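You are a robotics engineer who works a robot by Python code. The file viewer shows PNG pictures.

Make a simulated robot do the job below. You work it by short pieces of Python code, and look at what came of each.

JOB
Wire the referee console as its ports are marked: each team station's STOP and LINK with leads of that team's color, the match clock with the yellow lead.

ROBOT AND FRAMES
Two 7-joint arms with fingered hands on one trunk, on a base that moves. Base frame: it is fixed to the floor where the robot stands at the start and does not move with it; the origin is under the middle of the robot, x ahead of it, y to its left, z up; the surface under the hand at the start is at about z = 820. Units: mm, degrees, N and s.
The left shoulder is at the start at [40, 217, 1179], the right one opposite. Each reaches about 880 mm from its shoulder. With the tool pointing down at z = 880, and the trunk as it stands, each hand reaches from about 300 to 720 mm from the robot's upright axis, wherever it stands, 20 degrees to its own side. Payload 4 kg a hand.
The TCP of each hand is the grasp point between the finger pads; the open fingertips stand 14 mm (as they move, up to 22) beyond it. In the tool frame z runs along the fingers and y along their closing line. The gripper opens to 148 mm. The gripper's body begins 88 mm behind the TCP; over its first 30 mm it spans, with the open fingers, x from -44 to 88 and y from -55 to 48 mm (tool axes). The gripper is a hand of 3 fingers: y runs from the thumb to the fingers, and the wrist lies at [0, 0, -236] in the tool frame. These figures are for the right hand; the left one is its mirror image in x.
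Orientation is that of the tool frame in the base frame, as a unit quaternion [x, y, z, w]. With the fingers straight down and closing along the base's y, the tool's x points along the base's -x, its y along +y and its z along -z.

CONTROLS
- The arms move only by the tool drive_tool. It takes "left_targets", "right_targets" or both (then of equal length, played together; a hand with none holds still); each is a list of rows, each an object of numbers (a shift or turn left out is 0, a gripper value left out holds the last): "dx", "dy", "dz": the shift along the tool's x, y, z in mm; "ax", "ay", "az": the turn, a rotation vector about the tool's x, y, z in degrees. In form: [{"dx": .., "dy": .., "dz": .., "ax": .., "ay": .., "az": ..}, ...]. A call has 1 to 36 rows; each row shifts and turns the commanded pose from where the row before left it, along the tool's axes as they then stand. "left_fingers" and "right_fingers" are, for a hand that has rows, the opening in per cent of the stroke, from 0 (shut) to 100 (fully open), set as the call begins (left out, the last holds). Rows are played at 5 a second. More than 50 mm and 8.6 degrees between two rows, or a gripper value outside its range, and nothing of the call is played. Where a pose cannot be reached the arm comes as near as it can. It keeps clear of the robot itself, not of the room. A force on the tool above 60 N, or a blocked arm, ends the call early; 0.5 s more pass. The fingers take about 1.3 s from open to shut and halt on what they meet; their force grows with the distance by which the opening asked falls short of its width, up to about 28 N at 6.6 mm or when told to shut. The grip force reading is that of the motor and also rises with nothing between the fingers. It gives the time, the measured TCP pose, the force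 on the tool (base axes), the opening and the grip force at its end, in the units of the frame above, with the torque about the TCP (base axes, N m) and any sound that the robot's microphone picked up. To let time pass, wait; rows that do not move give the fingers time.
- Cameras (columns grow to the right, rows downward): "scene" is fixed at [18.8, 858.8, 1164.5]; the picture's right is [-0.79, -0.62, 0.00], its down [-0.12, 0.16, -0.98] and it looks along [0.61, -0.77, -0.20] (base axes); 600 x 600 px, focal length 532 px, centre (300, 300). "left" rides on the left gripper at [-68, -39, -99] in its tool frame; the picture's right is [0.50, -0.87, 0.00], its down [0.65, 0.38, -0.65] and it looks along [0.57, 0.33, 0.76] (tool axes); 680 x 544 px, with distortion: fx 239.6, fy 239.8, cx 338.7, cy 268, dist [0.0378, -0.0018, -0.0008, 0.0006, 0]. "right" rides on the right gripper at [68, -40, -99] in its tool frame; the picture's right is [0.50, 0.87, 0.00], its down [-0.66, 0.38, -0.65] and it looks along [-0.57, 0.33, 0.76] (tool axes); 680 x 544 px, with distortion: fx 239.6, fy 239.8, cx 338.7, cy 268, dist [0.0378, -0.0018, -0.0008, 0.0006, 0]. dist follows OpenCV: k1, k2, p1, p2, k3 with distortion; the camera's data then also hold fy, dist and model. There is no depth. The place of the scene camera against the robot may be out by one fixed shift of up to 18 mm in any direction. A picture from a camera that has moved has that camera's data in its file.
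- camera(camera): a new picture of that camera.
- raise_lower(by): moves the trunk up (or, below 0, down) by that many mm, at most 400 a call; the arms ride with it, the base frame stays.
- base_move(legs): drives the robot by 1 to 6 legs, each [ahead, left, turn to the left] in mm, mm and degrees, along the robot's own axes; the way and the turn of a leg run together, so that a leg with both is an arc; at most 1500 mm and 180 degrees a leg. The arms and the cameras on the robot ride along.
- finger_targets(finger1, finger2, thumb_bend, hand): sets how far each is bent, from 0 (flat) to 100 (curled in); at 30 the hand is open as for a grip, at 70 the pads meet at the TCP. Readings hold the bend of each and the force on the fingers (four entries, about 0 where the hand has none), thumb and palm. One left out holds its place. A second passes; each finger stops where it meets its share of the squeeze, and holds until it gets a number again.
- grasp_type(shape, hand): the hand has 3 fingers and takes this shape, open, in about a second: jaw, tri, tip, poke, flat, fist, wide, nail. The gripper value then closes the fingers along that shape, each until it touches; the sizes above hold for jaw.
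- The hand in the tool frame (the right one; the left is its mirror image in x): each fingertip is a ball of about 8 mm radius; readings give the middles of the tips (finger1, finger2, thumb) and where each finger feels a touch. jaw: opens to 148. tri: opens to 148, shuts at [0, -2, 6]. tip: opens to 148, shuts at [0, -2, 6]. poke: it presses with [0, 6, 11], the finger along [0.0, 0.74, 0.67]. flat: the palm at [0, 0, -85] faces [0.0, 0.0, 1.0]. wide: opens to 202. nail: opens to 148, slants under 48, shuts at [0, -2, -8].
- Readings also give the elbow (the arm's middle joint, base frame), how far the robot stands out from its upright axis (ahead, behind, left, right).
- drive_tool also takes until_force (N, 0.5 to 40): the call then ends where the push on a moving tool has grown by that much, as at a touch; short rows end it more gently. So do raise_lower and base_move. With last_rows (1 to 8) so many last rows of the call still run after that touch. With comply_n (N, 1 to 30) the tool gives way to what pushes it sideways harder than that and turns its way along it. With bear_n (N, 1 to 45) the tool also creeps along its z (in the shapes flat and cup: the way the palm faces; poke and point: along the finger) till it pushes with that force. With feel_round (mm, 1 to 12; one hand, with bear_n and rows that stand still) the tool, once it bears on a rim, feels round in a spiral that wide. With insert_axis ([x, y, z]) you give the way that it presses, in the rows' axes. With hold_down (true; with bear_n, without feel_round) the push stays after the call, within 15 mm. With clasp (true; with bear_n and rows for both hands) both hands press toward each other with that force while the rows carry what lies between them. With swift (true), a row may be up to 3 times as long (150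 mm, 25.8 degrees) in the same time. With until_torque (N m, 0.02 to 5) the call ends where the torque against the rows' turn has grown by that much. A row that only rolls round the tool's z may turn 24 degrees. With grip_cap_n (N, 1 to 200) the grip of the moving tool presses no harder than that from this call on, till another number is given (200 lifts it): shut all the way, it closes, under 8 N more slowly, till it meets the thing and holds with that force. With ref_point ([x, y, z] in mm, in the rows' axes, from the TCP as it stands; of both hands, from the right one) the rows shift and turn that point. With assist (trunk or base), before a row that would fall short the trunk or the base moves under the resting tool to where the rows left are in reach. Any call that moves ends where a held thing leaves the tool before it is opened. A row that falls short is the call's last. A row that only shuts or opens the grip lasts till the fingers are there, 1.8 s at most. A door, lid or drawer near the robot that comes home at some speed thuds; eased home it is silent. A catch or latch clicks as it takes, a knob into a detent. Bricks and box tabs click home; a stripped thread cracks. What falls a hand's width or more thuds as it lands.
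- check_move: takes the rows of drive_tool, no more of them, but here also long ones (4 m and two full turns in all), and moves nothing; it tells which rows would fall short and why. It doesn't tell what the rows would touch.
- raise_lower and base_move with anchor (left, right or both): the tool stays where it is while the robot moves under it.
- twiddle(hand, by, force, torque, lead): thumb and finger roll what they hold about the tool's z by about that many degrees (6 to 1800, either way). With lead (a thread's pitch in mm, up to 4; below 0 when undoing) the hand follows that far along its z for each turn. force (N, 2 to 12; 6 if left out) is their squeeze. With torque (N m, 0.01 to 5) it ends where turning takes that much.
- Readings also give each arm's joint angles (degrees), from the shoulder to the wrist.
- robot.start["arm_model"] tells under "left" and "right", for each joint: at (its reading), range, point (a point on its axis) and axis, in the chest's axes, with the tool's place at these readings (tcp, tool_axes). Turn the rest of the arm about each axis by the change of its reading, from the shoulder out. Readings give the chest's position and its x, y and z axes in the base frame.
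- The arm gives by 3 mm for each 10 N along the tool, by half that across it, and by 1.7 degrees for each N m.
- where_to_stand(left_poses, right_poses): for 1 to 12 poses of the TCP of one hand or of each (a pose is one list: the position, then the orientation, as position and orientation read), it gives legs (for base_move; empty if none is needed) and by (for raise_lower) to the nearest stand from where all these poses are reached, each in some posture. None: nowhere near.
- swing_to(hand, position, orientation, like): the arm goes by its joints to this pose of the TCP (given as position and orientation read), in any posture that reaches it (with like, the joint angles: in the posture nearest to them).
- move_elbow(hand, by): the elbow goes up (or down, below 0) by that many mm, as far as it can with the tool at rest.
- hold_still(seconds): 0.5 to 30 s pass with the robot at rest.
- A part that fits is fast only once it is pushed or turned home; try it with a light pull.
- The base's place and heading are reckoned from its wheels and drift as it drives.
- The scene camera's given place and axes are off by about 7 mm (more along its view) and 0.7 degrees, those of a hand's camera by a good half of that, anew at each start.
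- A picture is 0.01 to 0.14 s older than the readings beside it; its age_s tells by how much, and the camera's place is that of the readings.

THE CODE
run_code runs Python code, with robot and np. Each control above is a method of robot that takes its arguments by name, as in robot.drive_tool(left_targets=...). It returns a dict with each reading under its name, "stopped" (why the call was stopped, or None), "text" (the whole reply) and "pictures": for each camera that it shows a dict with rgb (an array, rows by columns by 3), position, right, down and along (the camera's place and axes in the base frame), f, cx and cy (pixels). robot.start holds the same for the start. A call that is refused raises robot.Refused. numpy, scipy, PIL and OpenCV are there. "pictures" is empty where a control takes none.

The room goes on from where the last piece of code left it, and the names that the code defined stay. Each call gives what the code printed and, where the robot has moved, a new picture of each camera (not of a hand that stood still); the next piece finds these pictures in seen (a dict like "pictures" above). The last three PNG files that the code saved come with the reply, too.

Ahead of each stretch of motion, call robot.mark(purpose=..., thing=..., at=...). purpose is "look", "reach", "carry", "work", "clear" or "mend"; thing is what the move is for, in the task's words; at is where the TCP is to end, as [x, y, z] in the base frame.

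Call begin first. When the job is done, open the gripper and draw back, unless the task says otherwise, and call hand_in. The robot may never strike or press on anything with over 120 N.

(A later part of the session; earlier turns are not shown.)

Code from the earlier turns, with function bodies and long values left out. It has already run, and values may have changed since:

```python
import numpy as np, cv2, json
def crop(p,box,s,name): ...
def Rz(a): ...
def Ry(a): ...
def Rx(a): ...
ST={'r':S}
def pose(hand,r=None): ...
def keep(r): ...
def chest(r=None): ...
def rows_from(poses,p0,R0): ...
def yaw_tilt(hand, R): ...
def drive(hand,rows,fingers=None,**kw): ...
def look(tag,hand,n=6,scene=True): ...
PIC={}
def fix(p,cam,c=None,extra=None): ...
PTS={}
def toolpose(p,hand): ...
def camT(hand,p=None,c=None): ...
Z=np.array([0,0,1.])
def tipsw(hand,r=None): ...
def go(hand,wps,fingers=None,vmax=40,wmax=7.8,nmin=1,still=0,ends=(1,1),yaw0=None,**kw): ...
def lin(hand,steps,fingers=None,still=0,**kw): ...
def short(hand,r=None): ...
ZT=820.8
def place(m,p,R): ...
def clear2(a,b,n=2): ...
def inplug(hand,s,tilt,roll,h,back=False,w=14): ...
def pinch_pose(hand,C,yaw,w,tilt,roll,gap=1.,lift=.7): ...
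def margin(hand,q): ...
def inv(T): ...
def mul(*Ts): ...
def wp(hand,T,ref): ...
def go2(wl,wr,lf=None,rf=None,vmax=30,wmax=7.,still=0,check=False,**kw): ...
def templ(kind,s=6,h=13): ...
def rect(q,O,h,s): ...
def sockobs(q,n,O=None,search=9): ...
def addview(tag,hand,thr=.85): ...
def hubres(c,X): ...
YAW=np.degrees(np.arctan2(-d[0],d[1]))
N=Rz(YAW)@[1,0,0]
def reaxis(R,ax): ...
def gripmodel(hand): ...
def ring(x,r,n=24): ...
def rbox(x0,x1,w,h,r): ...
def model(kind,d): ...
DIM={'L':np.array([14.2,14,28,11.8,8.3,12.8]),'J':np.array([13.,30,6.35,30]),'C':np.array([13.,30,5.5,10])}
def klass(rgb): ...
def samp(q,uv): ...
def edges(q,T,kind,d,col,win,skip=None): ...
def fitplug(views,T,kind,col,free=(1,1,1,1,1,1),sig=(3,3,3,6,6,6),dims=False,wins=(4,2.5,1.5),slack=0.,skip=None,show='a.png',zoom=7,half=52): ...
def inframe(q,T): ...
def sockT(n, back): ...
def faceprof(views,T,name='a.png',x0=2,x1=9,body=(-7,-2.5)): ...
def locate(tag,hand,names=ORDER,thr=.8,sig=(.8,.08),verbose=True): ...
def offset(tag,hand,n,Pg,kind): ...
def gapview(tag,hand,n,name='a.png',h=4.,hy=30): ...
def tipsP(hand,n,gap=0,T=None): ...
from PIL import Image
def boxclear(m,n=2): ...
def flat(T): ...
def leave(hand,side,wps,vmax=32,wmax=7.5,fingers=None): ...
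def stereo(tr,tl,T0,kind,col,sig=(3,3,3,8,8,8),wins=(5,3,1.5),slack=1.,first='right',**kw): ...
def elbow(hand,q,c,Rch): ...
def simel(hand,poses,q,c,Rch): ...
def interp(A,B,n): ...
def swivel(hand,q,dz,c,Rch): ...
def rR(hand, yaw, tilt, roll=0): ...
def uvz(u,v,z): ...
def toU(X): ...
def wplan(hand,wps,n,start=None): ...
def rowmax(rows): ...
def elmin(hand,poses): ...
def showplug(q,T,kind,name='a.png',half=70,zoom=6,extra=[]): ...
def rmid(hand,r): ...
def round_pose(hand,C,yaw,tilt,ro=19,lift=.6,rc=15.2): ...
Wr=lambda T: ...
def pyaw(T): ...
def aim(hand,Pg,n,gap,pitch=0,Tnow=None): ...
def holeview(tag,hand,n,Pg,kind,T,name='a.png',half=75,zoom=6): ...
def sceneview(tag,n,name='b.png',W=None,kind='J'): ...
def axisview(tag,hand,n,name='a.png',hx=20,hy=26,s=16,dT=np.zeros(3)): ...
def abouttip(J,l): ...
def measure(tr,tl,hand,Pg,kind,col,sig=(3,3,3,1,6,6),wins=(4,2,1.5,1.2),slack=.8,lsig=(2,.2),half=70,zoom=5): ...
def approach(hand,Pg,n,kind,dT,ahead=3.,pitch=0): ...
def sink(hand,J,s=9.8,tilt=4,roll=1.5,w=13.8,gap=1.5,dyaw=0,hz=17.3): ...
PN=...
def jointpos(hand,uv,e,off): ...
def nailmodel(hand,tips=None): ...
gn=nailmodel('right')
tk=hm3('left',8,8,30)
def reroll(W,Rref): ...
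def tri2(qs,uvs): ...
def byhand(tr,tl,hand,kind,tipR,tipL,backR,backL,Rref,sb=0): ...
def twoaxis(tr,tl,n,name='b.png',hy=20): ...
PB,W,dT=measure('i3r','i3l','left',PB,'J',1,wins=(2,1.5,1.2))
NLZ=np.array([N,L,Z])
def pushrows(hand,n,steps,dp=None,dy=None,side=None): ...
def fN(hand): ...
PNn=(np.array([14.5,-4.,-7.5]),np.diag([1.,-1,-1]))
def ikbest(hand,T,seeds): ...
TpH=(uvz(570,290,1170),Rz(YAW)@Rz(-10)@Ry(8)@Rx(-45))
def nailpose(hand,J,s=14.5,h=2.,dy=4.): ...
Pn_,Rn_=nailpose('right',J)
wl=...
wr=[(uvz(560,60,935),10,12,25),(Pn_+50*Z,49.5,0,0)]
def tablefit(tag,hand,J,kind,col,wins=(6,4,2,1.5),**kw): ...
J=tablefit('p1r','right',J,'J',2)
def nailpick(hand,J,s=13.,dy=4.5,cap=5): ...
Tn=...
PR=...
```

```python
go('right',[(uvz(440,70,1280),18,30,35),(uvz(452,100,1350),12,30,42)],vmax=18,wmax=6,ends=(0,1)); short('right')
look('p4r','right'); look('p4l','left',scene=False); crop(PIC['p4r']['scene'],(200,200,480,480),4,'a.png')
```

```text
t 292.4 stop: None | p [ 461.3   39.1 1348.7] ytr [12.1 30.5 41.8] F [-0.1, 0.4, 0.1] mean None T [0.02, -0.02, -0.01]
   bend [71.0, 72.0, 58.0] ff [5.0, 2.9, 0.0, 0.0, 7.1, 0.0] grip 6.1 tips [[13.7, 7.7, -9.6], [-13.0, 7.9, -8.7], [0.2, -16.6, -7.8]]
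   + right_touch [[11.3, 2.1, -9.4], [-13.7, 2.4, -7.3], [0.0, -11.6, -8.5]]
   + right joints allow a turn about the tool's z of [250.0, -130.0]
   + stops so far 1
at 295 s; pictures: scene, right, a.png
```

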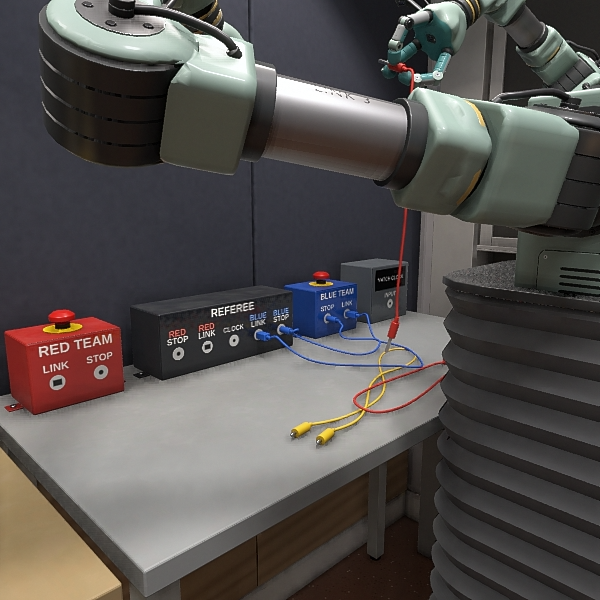

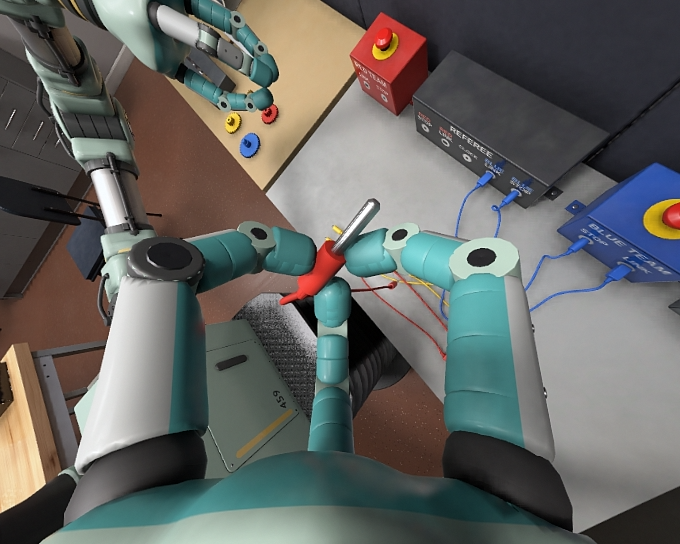

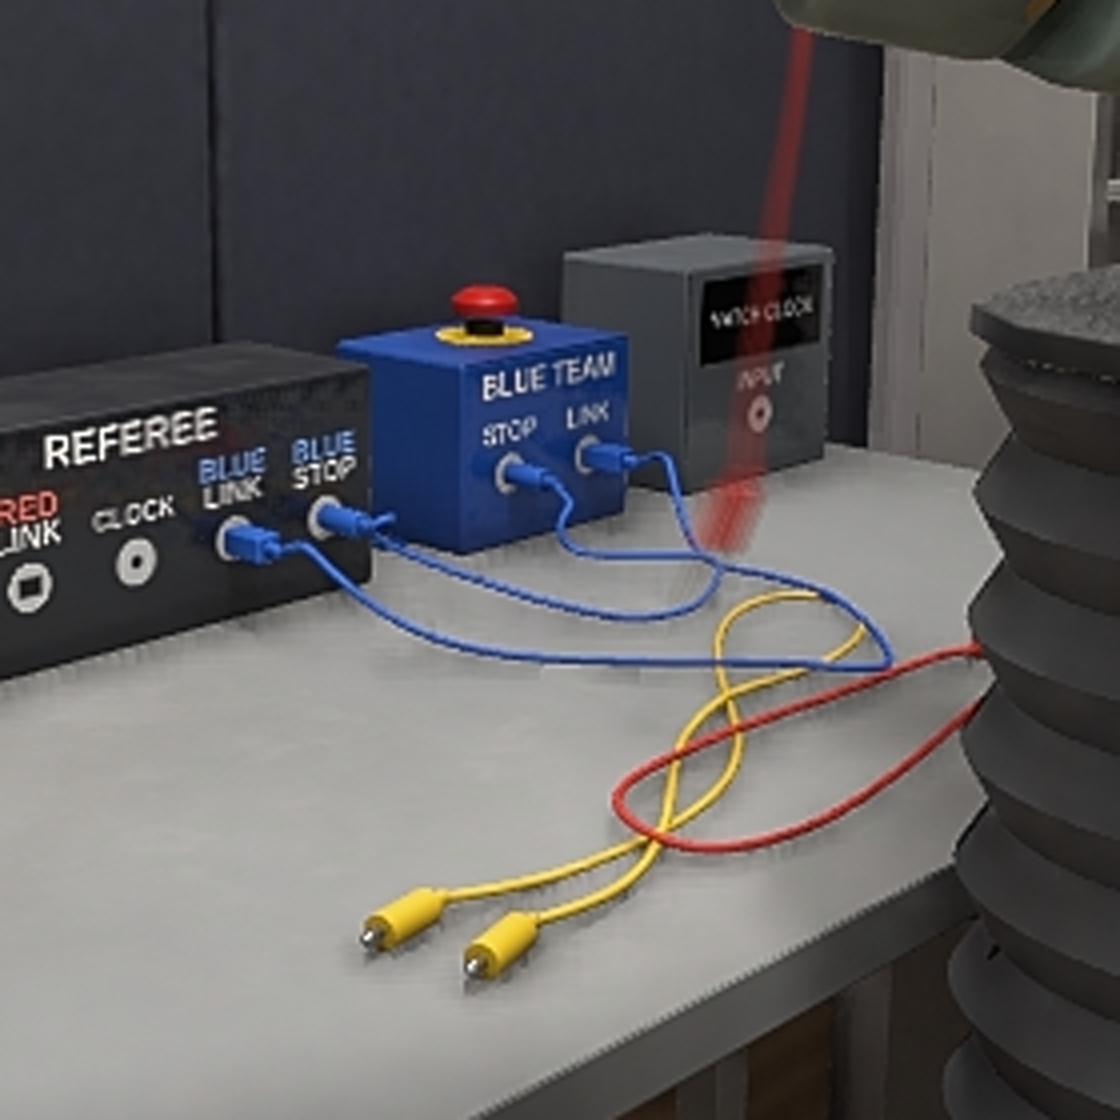

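```python
TpH=(uvz(610,305,1190),Rz(YAW)@Rz(-10)@Ry(8)@Rx(-45)); TA=mul(TpH,(np.zeros(3),Rx(90)),inv(PR)); TB=mul(TpH,inplug('left',21,34,0,-2,w=13.8))
wr=[(uvz(555,205,1345),-5,12,44),(uvz(572,240,1300),-12,3,45),wp('right',TA,0)]
wl=[wp('left',(TB[0]-70*TB[1][:,2],TB[1]),0)]
pl,pr=go2(wl,wr,vmax=18,wmax=6,check=True); cl=[clear2(place(gn,*a),place(tk,*b),1)[0][1] for a,b in zip(pr,pl)]; print(cl,elmin('right',pr)[1:],elmin('left',pl)[1:])
if min(cl)>20:
    keep(robot.finger_targets(finger1=70,finger2=70,thumb_bend=58,hand='left'))
    go2(wl,wr,vmax=18,wmax=6); short('right'); short('left')
    look('h7r','right'); look('h7l','left',scene=False)
    W=stereo('h7r','h7l',mul(toolpose(PIC['h7r']['right'],'right'),PR),'J',2,wins=(3,2,1.5)); crop(PIC['h7r']['scene'],(200,230,480,480),4,'b.png')
```

```text
21 every row is in reach
left fingertips at the last pose, as now bent (base frame): [[615.0, 284.0, 1230.0], [595.0, 283.0, 1222.0], [603.0, 260.0, 1251.0]]
right fingertips at the last pose, as now bent (base frame): [[645.0, 210.0, 1184.0], [619.0, 218.0, 1188.0], [638.0, 231.0, 1203.0]]
[236.5, 223.7, 211.1, 198.8, 186.8, 175.1, 163.6, 152.4, 141.0, 128.0, 115.5, 103.8, 92.9, 82.3, 68.9, 57.4, 46.9, 37.8, 31.9, 30.5, 30.1] (array([106.,   4., -85.,  62., -75.,  74., -44.]), np.float64(0.0), 27) (array([103.,  60., -67.,  97., -90.,  91., -64.]), np.float64(0.0), 38)
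t 302.2 stop: None | p [ 636.   226.5 1185.3] ytr [-21.   -8.7  44.9] F [-0.3, -0.2, 0.1] mean None T [-0.03, -0.01, -0.01]
   bend [71.0, 72.0, 58.0] ff [5.0, 2.9, 0.0, 0.0, 7.4, 0.0] grip 6.1 tips [[13.7, 7.7, -9.6], [-13.6, 6.8, -8.5], [0.2, -16.6, -7.8]]
   + right_touch [[12.2, 2.5, -9.5], [-12.8, 1.5, -7.3], [0.5, -12.5, -8.6]]
   + left joints allow a turn about the tool's z of [100.0, -230.0]
   + right joints allow a turn about the tool's z of [250.0, -130.0]
   + stops so far 1
t 302.2 stop: None | p [ 604.2  284.3 1235. ] ytr [ -9.4  22.7 -44.3] F [0.2, 0.0, 0.6] mean None T [0.05, -0.01, 0.05]
   bend [70.0, 69.0, 57.0] ff [0.0, 0.0, 0.1, 0.1, 0.0, 0.0] grip 0.0 tips [[-7.2, 3.6, 6.7], [8.2, 3.7, 6.0], [-0.6, -32.0, 5.7]]
   + right_touch [[12.2, 2.5, -9.5], [-12.8, 1.5, -7.3], [0.5, -12.5, -8.6]]
   + left joints allow a turn about the tool's z of [100.0, -230.0]
   + right joints allow a turn about the tool's z of [250.0, -130.0]
   + stops so far 1
fit n [119, 70] rms px 0.56 d [ 0.3  0.3  0.5  5.6 -1.8  1. ] +- [0.2 0.2 0.4 2.9 0.1 0.1] shift [[0.5 0.2 0.8]]
at 302 s; pictures: scene, right, left, a.png, b.png
```

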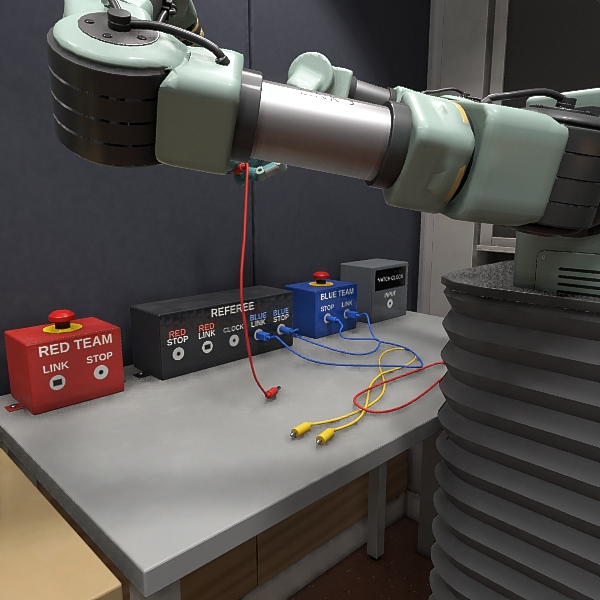

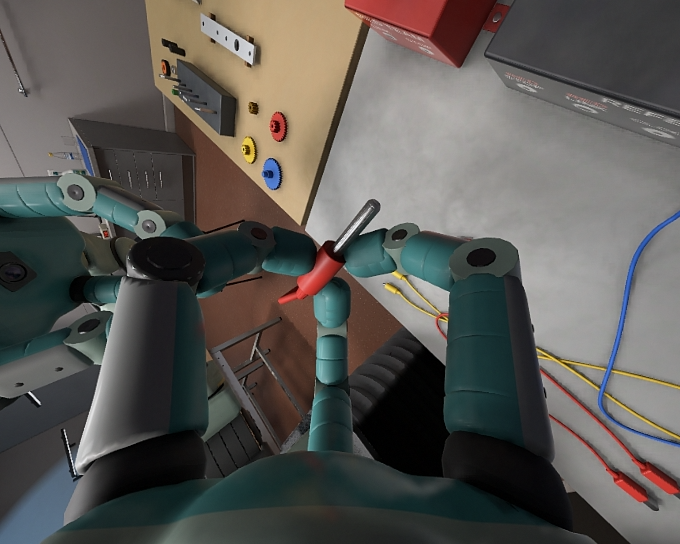

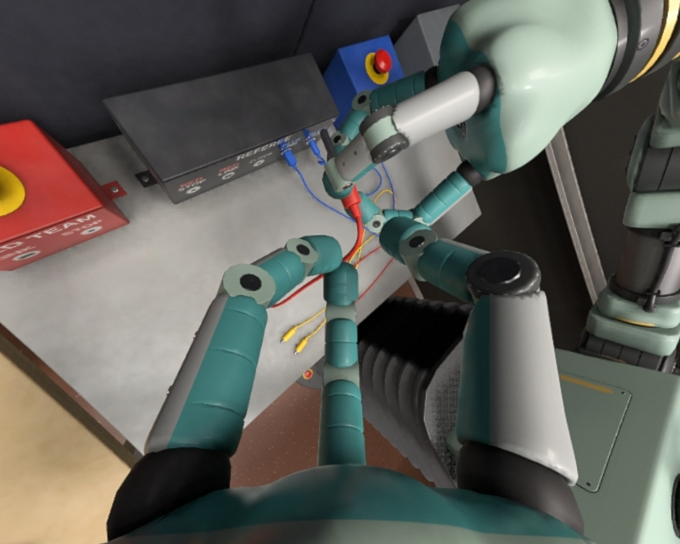

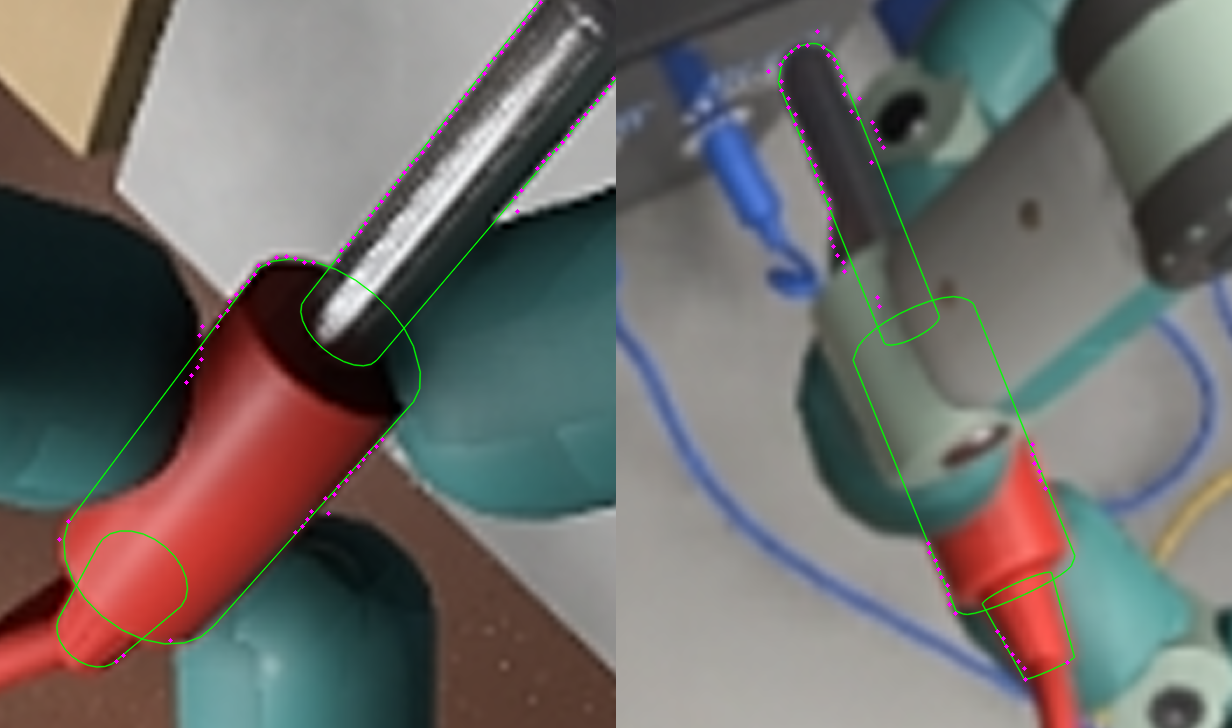

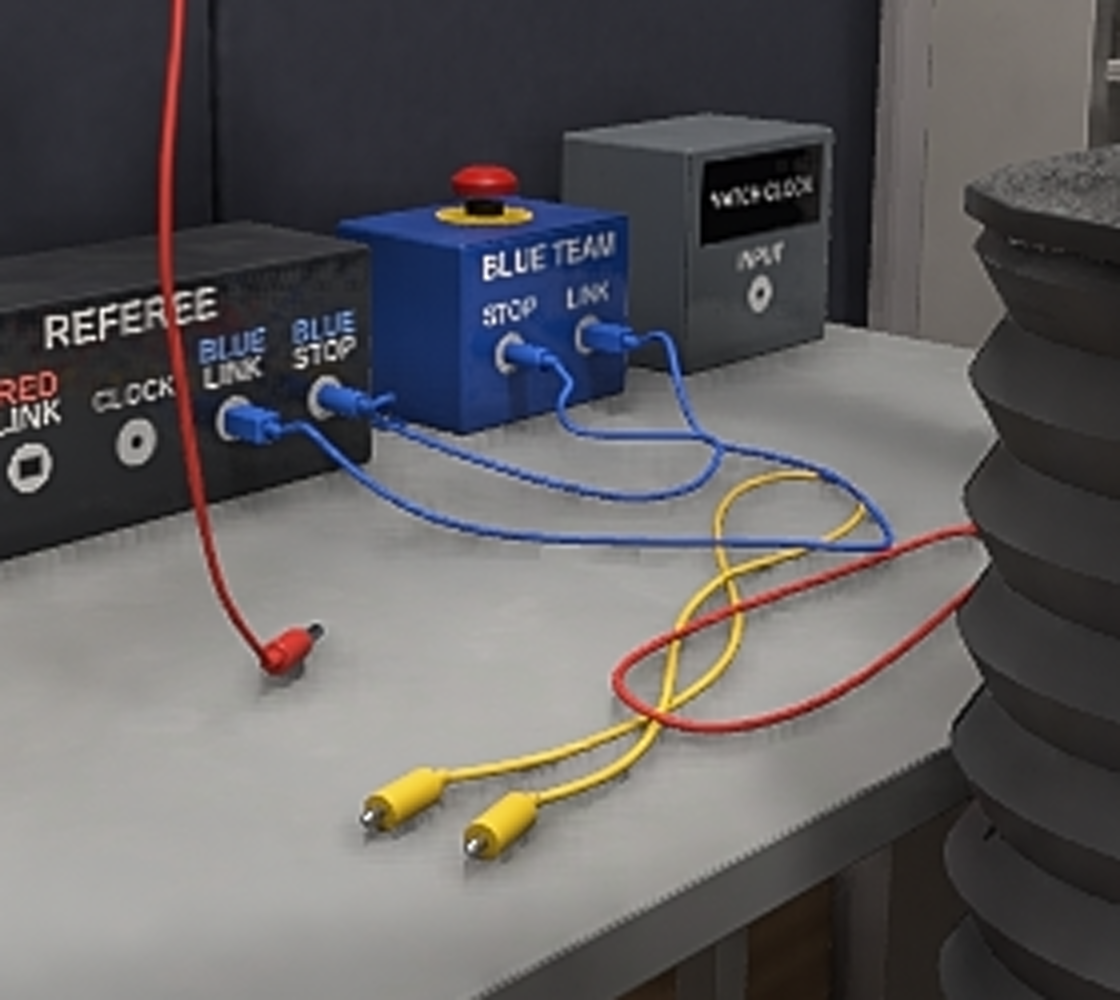

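```python
def slidein(hand,Wl,s,tilt,h,w,gap=3.):
    TB=mul(Wl,inplug(hand,s,tilt,0,h,w=w)); sd=Wl[1][:,1]*(1 if hand=='left' else -1)
    go(hand,[wp(hand,(TB[0]-15*TB[1][:,2]+(gap+.5)*sd,TB[1]),0)],vmax=17)
    p,R=pose(hand); a=TB[0]+gap*sd
    drive(hand,rows_from([(p+(a-p)*t,TB[1]) for t in (.32,.6,.83,1)],p,R),until_force=1.5)
    p,R=pose(hand); print('off',(p-TB[0])@Wl[1],ST['r']['stopped'],ST['r'][hand+'_finger forces'])
    if ST['r']['stopped']: return TB
    drive(hand,rows_from([(p+(TB[0]-p)*t,TB[1]) for t in (.55,1)],p,R),until_force=1.5)
    print('off',(pose(hand)[0]-TB[0])@Wl[1],ST['r']['stopped'],ST['r'][hand+'_finger forces'],'tips',(tipsw(hand)-Wl[0])@Wl[1]); return TB
def both(tag,name='a.png'):
    look(tag+'l','left',scene=False); look(tag+'r','right',scene=False)
    a=PIC[tag+'l']['left']['rgb'][170:330,260:440]; b=PIC[tag+'r']['right']['rgb'][180:340,240:420]
    Image.fromarray(cv2.resize(np.hstack([a,b]),None,fx=4,fy=4,interpolation=cv2.INTER_CUBIC)).save(name)
Wl=reroll((W[0]+np.array([.6,.3,1.2]),W[1]),TpH[1])
robot.mark(purpose='reach',thing='first plug of the red STOP lead',at=TB[0].round().tolist())
TB=slidein('left',Wl,20.5,33,-1.5,13.8); print(ST['r']['right_finger forces'],ST['r'].get('left_touch')); both('h8')
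```

```text
off [-0.7  3.2  0.8] None [0.0, 0.0, 0.1, 0.0, 0.1, 0.0]
off [-0.5  0.9  0.3] None [1.2, 0.0, 0.0, 0.0, 0.0, 0.0] tips [[-14.7  13.    2.3]
 [-28.1  13.1  -5.4]
 [-20.8 -22.6  -0.6]]
[5.3, 3.2, 0.0, 0.1, 7.4, 0.0] [[-4.6, -0.5, 6.6], None, None]
at 306 s; pictures: scene, left, a.png
```

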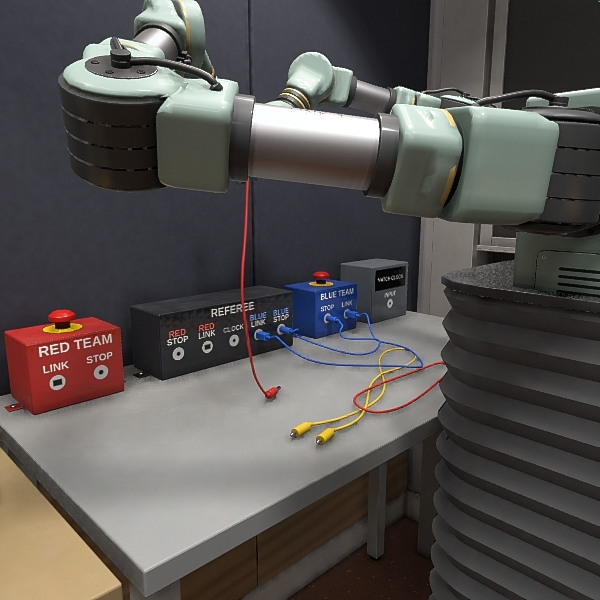

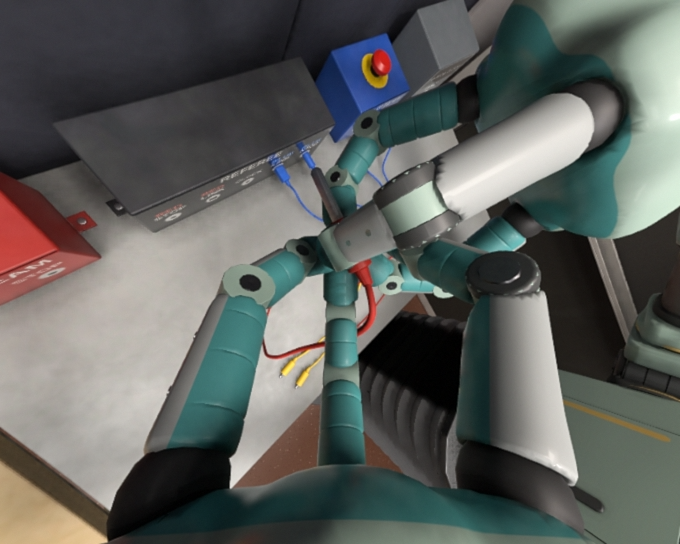

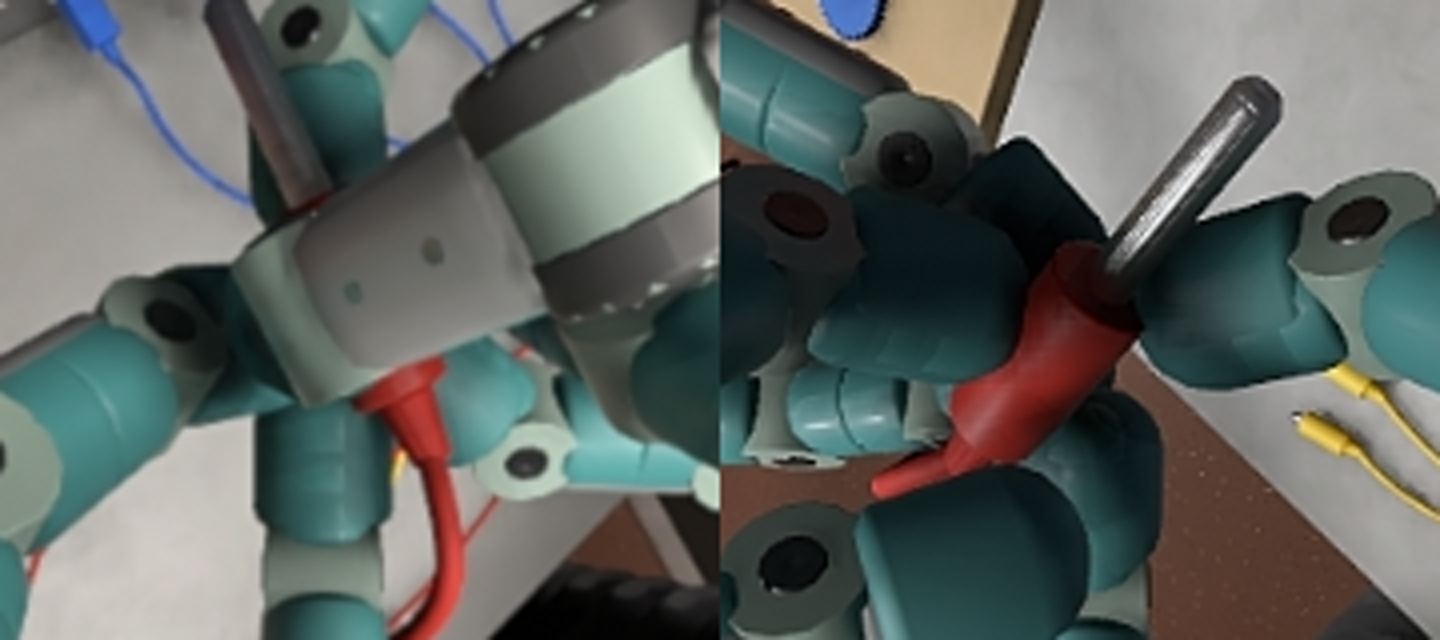

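```python
keep(robot.finger_targets(thumb_bend=75,hand='left')); short('left'); print(ST['r']['right_finger forces']); both('h9')
PBj=PB  # last blue plug's place in the left hand, as a first guess
c,Rch=chest(); ql=np.array(ST['r']['left_joint angles']); print(ql)
Pg=mul(inv(pose('left')),(Wl[0]+3.5*Wl[1][:,1]-2*Wl[1][:,2],Wl[1]@Ry(6))); print(Pg[0],PBj[0])
for n in ('RS','cRS','RL','cRL'):
  for ro in (-50,-35,-20,0):
    T1=mul((PTS[n]-52*N,Rz(YAW)@Rx(ro)),inv(Pg)); T2=mul((PTS[n]+8*N,Rz(YAW)@Rx(ro)),inv(Pg))
    ps=interp(pose('left'),T1,10); o=simel('left',ps+[T2],ql,c,Rch); print(n,ro,np.array(yaw_tilt('left',T1[1])),o[-2][0].round(),round(o[-2][1],1),o[-2][2].round(),o[-1][0].round(),round(o[-1][1],1))
```

```text
t 307.3 stop: None | p [ 626.7  235.5 1192.2] ytr [-12.5  23.9 -44.7] F [-1.5, -1.0, 2.9] mean [-0.56, -0.45, 1.37] T [-0.04, -0.05, -0.05]
   bend [69.0, 69.0, 68.0] ff [10.8, 9.5, 0.0, 0.0, 22.4, 0.0] grip 21.6 tips [[-8.2, 5.5, 5.9], [6.9, 6.2, 5.6], [0.5, -16.1, 8.9]]
   + left_touch [[-7.1, 1.2, 7.2], [6.2, 1.5, 4.6], [0.5, -12.4, 7.6]]
   + right_touch [[11.6, 2.9, -7.5], [-12.4, 1.3, -8.0], [0.4, -13.0, -6.7]]
   + stops so far 1
[5.9, 4.8, 0.0, 0.0, 9.4, 0.0]
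[ 96.7  55.7 -66.5 100.3 -92.4  82.2 -59.5]
[-17.6  -3.8  17.3] [-14.5  -0.6  19.4]
RS -50 [ -7.9  38.6 -49.9] [  44.   63.  -56.   75.  -62.   43. -108.] 0.0 [ 235.  665. 1051.] [  53.   52.  -58.   57.  -65.   52. -115.] 0.0
RS -35 [ -7.9  38.6 -34.9] [ 55.  66. -69.  85. -85.  36. -86.] 0.0 [ 240.  674. 1084.] [ 60.  56. -68.  68. -83.  44. -97.] 0.0
RS -20 [ -7.8  38.5 -19.9] [  64.   66.  -79.   93. -117.   41.  -63.] 0.0 [ 251.  673. 1103.] [  67.   57.  -78.   77. -109.   44.  -76.] 0.0
RS 0 [-7.8 38.5  0.1] [  71.   62.  -87.  100. -148.   60.  -53.] 0.0 [ 278.  661. 1114.] [  73.   54.  -87.   85. -140.   56.  -61.] 0.0
cRS -50 [ -7.9  38.6 -49.9] [ 51.  57. -69.  95. -98.  24. -56.] 0.0 [ 269.  643. 1043.] [ 53.  48. -64.  79. -88.  32. -74.] 0.0
cRS -35 [ -7.9  38.6 -34.9] [  58.   56.  -74.  101. -130.   38.  -38.] 0.0 [ 287.  639. 1062.] [  62.   49.  -74.   85. -117.   38.  -52.] 0.0
cRS -20 [ -7.8  38.5 -19.9] [  66.   53.  -81.  105. -148.   55.  -34.] 0.0 [ 313.  626. 1080.] [  68.   46.  -81.   90. -138.   51.  -44.] 0.0
cRS 0 [-7.8 38.5  0.1] [  77.   46.  -94.  107. -163.   77.  -37.] 0.0 [ 357.  593. 1109.] [  77.   40.  -92.   92. -155.   70.  -43.] 0.0
RL -50 [ -7.9  38.6 -49.9] [  47.   62.  -56.   59.  -57.   57. -125.] 0.0 [ 242.  663. 1056.] [  59.   49.  -60.   33.  -62.   70. -136.] 0.0
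RL -35 [ -7.9  38.6 -34.9] [  53.   67.  -65.   72.  -72.   45. -109.] 0.0 [ 234.  676. 1084.] [  61.   55.  -66.   53.  -73.   54. -118.] 0.0
RL -20 [ -7.8  38.5 -19.9] [ 62.  68. -76.  82. -98.  41. -86.] 0.0 [ 237.  681. 1107.] [ 66.  58. -75.  65. -94.  46. -98.] 0.0
RL 0 [-7.8 38.5  0.1] [  70.   67.  -85.   93. -136.   51.  -64.] 0.0 [ 252.  676. 1119.] [  72.   58.  -85.   77. -128.   50.  -74.] 0.0
cRL -50 [ -7.9  38.6 -49.9] [  51.   51.  -68.   99. -125.   28.  -32.] 0.0 [ 292.  617. 1024.] [  55.   44.  -67.   84. -107.   30.  -53.] 0.0
cRL -35 [ -7.9  38.6 -34.9] [  58.   49.  -74.  104. -144.   46.  -26.] 0.0 [ 315.  609. 1045.] [  62.   43.  -75.   89. -132.   42.  -38.] 0.0
cRL -20 [ -7.8  38.5 -19.9] [  67.   46.  -84.  106. -156.   62.  -27.] 0.0 [ 346.  591. 1072.] [  69.   40.  -83.   91. -146.   56.  -36.] 0.0
cRL 0 [-7.8 38.5  0.1] [  82.   37. -102.  107. -164.   80.  -28.] 0.0 [ 396.  546. 1126.] [  81.   32. -100.   91. -156.   72.  -35.] 0.0
at 307 s; pictures: scene, left, a.png
```

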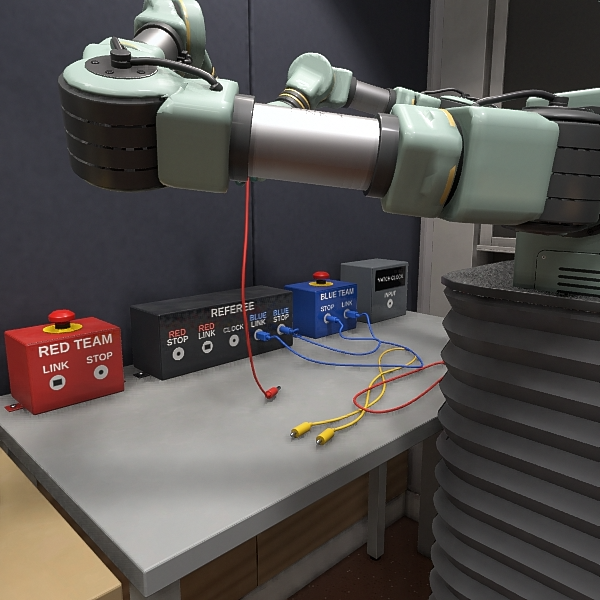

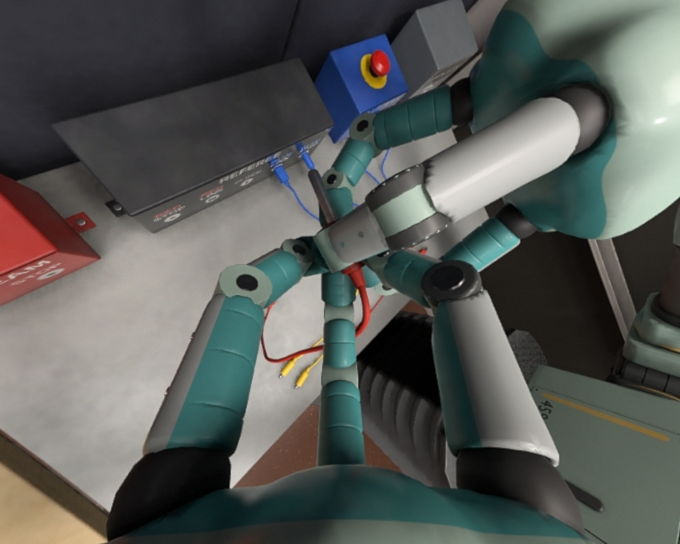

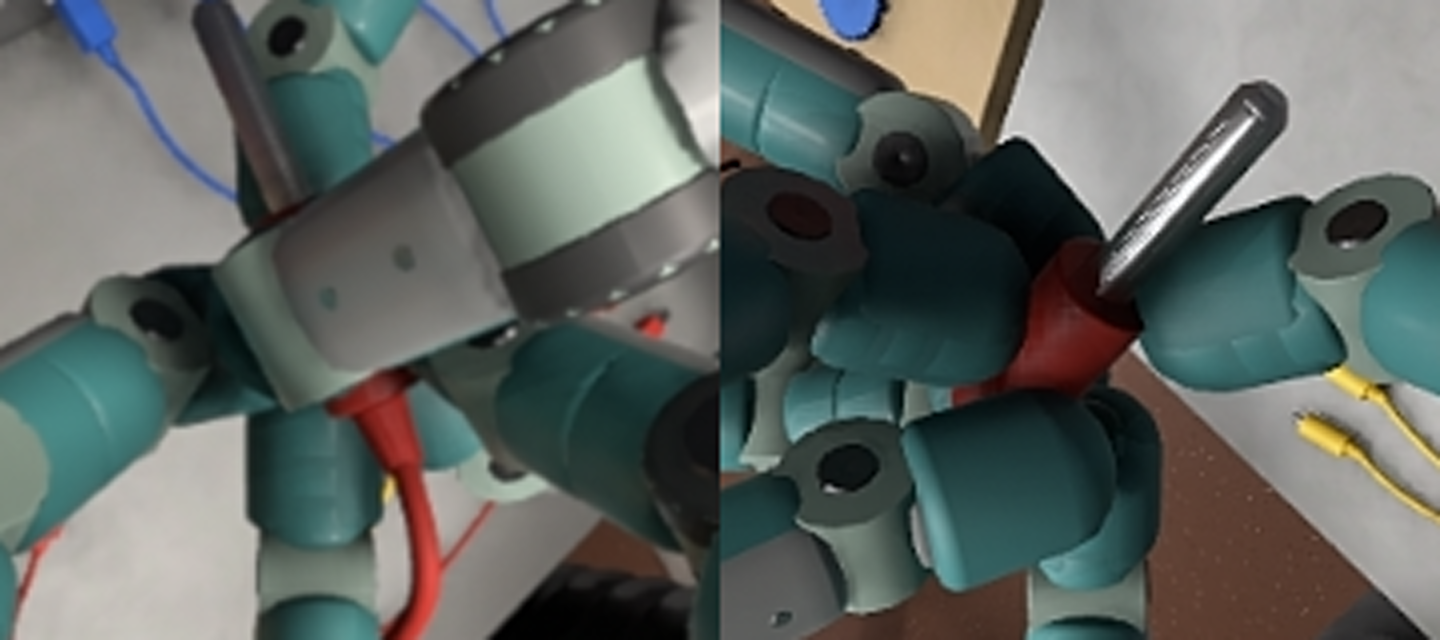

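```python
def letgo(giver,thing,to):
    T_=pose(giver); robot.mark(purpose='clear',thing=thing,at=np.round(to).tolist())
    drive(giver,[dict(dx=0.)]*4,27); print('giver grip',ST['r'][giver+'_grasp_force'])
    assert ST['r'][giver+'_grasp_force']<1.5
    leave(giver,-7*T_[1][:,2],[wp(giver,(T_[0]-50*T_[1][:,2],T_[1]),0)],vmax=20)
Pg=mul(inv(pose('left')),(Wl[0]+1.5*Wl[1][:,1],Wl[1]@Ry(1))); T1=mul((PTS['RS']-52*N+2*Z,Rz(YAW)@Rx(-35)),inv(Pg))
letgo('right','first plug of the red STOP lead',uvz(600,335,955))
robot.mark(purpose='carry',thing='first plug of the red STOP lead',at=T1[0].round().tolist())
wl=[(uvz(610,410,1070),-10,29,-40),wp('left',(T1[0]-12*N+25*Z,T1[1]),0),wp('left',T1,0)]
wr=[(uvz(590,265,1100),-14,8,44),(uvz(605,340,955),-8,22,42)]
pl,pr=go2(wl,wr,vmax=28,wmax=6,check=True); cl=[clear2(place(gn,*a),place(tk,*b),1)[0][1] for a,b in zip(pr,pl)]; print(min(cl),elmin('right',pr)[1:],boxclear(place(gn,*pr[-1])),boxclear(place(tk,*pl[-1])))
if min(cl)>15:
    go2(wl,wr,vmax=28,wmax=6); short('left'); print(ST['r']['left_joint angles'])
    look('j1l','left'); look('j1r','right',scene=False)
    PB,W,dT=measure('j1r','j1l','left',Pg,'J',2,wins=(4,2,1.5))
```

```text
giver grip 0.1
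15 every row is in reach
left fingertips at the last pose, as now bent (base frame): [[725.0, 425.0, 861.0], [712.0, 420.0, 856.0], [719.0, 403.0, 870.0]]
right fingertips at the last pose, as now bent (base frame): [[661.0, 232.0, 958.0], [618.0, 250.0, 944.0], [644.0, 271.0, 980.0]]
19.0 (array([  90.,    3., -101.,   86., -129.,   45.,    6.]), np.float64(0.0), 26) [(91.4, 'con', 'f1_2'), (169.5, 'red', 'thnail')] [(56.4, 'red', 'f-1'), (88.0, 'btnR', 'f-1')]
t 315.3 stop: None | p [717.2 422.3 867.2] ytr [ -7.5  33.5 -34.7] F [0.1, 0.8, -0.1] mean None T [-0.03, 0.0, 0.01]
   bend [70.0, 69.0, 68.0] ff [12.2, 8.8, 0.0, 0.1, 20.2, 0.0] grip 20.0 tips [[-5.3, 5.8, 5.1], [9.1, 3.6, 6.1], [-0.8, -16.8, 8.9]]
   + left_touch [[-4.6, 0.4, 7.3], [6.9, -1.4, 4.3], [0.0, -13.8, 8.3]]
   + left joints allow a turn about the tool's z of [80.0, -310.0]
   + right joints allow a turn about the tool's z of [210.0, -260.0]
   + stops so far 1
[59.5, 65.2, -71.8, 81.9, -83.7, 44.0, -90.7]
seen ['RL', 'RS', 'cRS', 'cRL'] shift NLZ [ 2.1  1.1 -0.4] +- [0.4 0.4 0.7] res [ 0.  -0.2  0.   0.2 -0.   0.1 -0.  -0.1]
seen ['RL', 'RS', 'cRS', 'cRL', 'cC'] shift NLZ [ 1.1 -0.5 -1. ] +- [0.2 0.1 0.3] res [-0.  -0.2  0.   0.3  0.   0.1  0.1 -0.1 -0.1 -0. ]
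fit n [76, 40] rms px 0.98 d [-2.  -1.1  6.2 -0.   0.5 -4.4] +- [0.2 0.2 0.7 0.  0.6 0.3] shift [[ -1.1 -12.2  -1.2]]
plug in tool [-20.4  -6.9   9.3] pitch 2.1 yaw -3.4 tips [[-15.8  11.6  -4.9]
 [-27.    8.5 -13.8]
 [-15.7 -11.1 -10.6]]
at 315 s; pictures: scene, right, left, a.png
```

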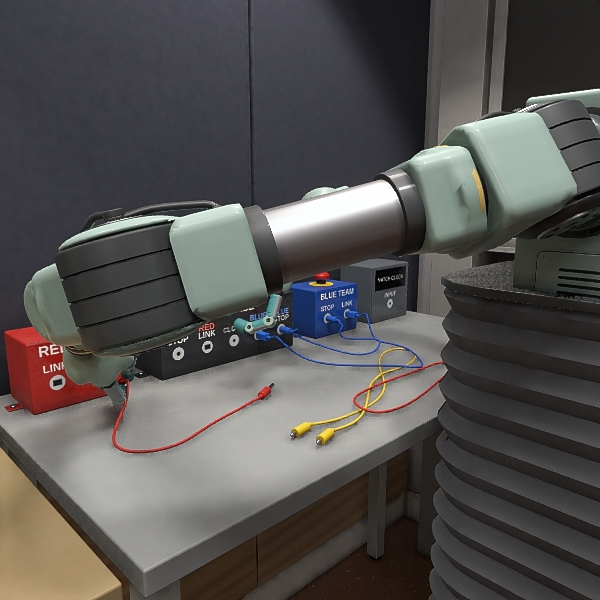

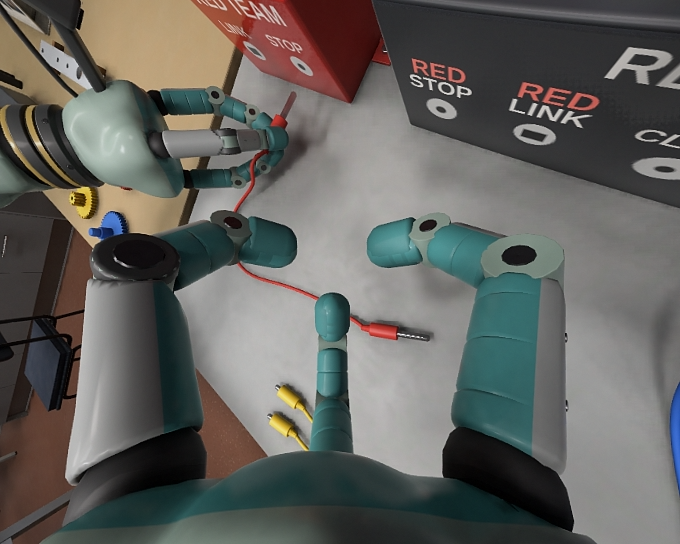

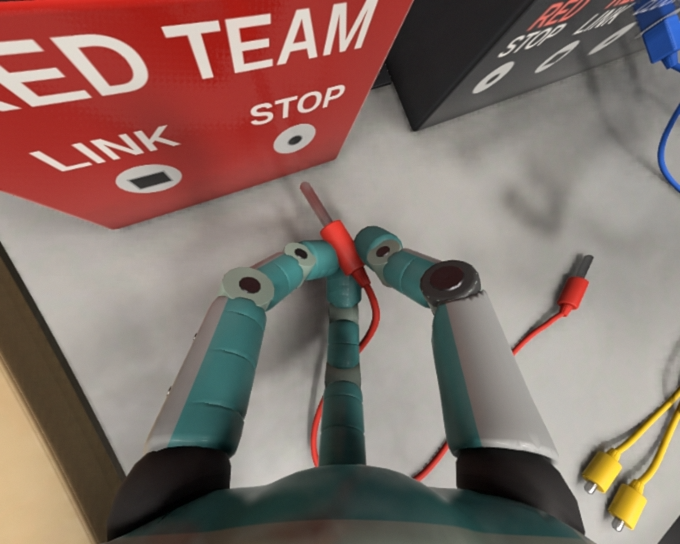

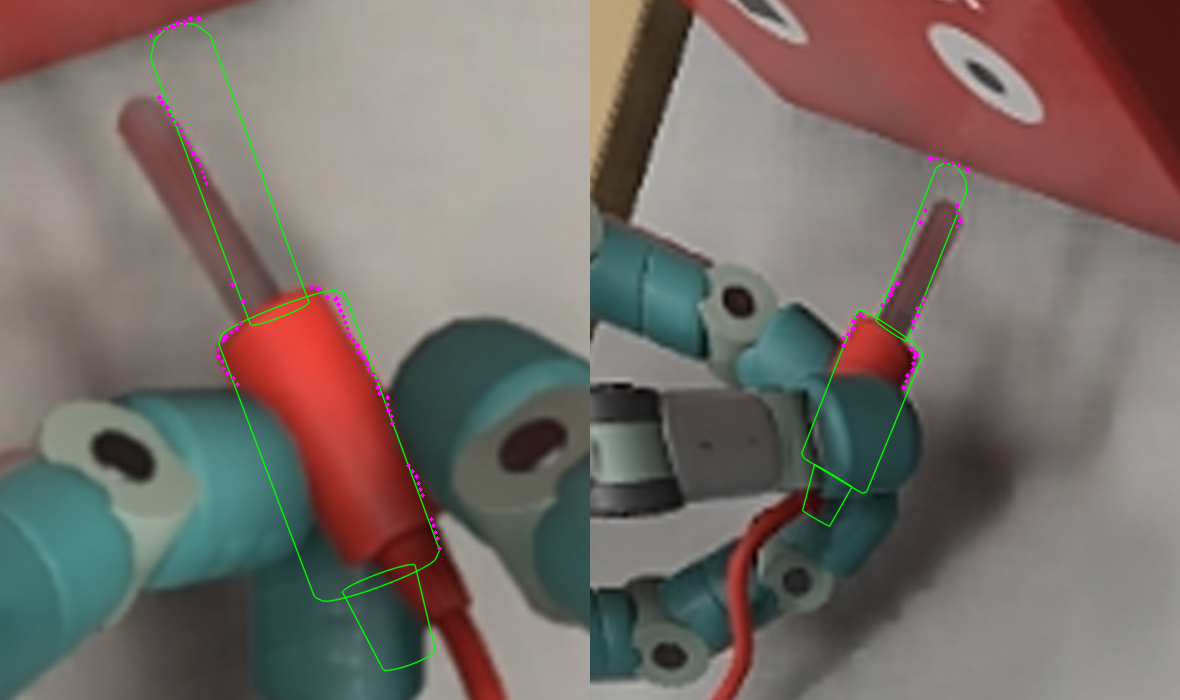

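```python
PB=byhand('j1r','j1l','left','J',(293.5,92.5),(303.5,184),(281,119),(330.5,226),Rz(YAW)@Rx(-35)); print(PB[0])
PB,W,dT=measure('j1r','j1l','left',PB,'J',2,wins=(2.5,1.5,1.2))
Tt=aim('left',PB,'RS',0); print(np.array(yaw_tilt('left',Tt[1])),boxclear(place(gripmodel('left'),*Tt)), elmin('left',interp(pose('left'),aim('left',PB,'RS',33),4))[1:])
```

```text
length 28.9
[-14.5  -2.6  18.6]
seen ['RL', 'RS', 'cRS', 'cRL'] shift NLZ [ 2.1  1.1 -0.4] +- [0.4 0.4 0.7] res [ 0.  -0.2  0.   0.2 -0.   0.1 -0.  -0.1]
seen ['RL', 'RS', 'cRS', 'cRL', 'cC'] shift NLZ [ 1.1 -0.5 -1. ] +- [0.2 0.1 0.3] res [-0.  -0.2  0.   0.3  0.   0.1  0.1 -0.1 -0.1 -0. ]
fit n [96, 45] rms px 0.32 d [ 0.9  0.3  0.4 -0.   1.1 -0.5] +- [0.2 0.1 0.4 0.  0.3 0.1] shift [[-0.2  0.8  0.7]]
plug in tool [-15.3  -2.1  18.9] pitch -10.8 yaw 4.3 tips [[-15.   10.4   4.3]
 [-25.6  10.2  -5.8]
 [-19.7 -11.6  -2.1]]
[-19.   46.7 -33.6] [(4.1, 'red', 'f-1'), (35.8, 'btnR', 'f-1')] (array([  52.,   62.,  -64.,   77.,  -73.,   39., -111.]), np.float64(0.0), 61)
at 315 s; pictures: a.png
```

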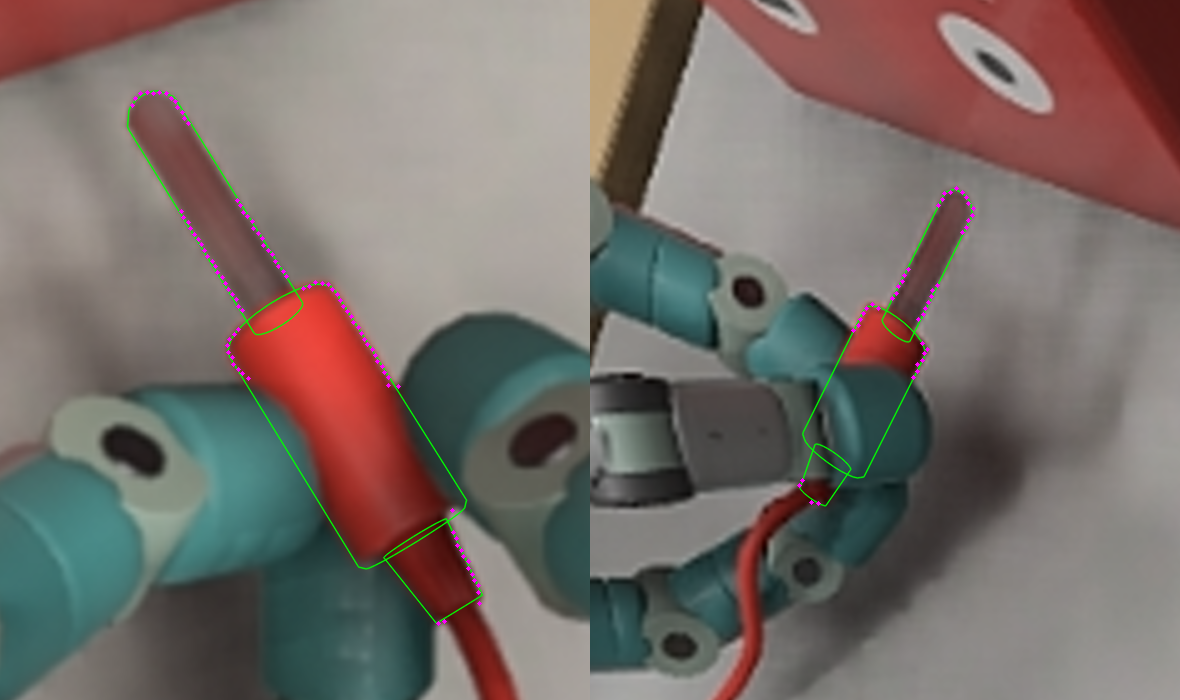

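```python
robot.mark(purpose='work',thing='first plug of the red STOP lead into the red station STOP port',at=Tt[0].round().tolist())
def near(tag,hand,n,Pg,kind,col,dT,ahead=3.):
    approach(hand,Pg,n,kind,dT,ahead=ahead); print(ST['r']['stopped'],ST['r'][hand+'_joint angles'])
    look(tag+'l','left',scene=False); look(tag+'r','right',scene=False)
    Pg,W,dT=measure(tag+'r',tag+'l',hand,Pg,kind,col,wins=(2,1.5,1.2),sig=(1,1,1,1,3,3))
    print('tip',NLZ@(W[0]+W[1][:,0]*DIM[kind][-1]-PTS[n])); twoaxis(tag+'r',tag+'l',n); return Pg,W,dT
PB,W,dT=near('j2','left','RS',PB,'J',2,dT)
```

```text
None [51.1, 63.3, -63.4, 78.2, -71.9, 37.5, -110.5]
seen ['RL', 'RS', 'cRS', 'cRL'] shift NLZ [ 2.1  1.1 -0.5] +- [0.4 0.4 0.7] res [ 0.  -0.3  0.1  0.2 -0.   0.1  0.  -0.1]
seen ['RL', 'RS', 'cRS', 'cRL', 'cC'] shift NLZ [ 0.6  0.5 -0.6] +- [0.2 0.1 0.3] res [-0.  -0.2  0.   0.3  0.   0.   0.1 -0.1 -0.1  0. ]
fit n [86, 64] rms px 0.38 d [-0.1 -0.4  0.4 -0.   1.2 -0.2] +- [0.2 0.1 0.4 0.  0.3 0.1] shift [[0.2 0.1 0.7]]
plug in tool [-15.5  -2.5  18.5] pitch -0.3 yaw -0.8 tips [[-14.8  11.2   3.8]
 [-25.7   9.1  -7.6]
 [-19.5 -11.2  -2.9]]
tip [-2.1 -0.8  1.6]
left camera at [-70.2  43.1 123.9] slope 0.35
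right camera at [ -93.1 -217.5  201.5] slope -1.08
at 317 s; pictures: scene, left, a.png, b.png
```

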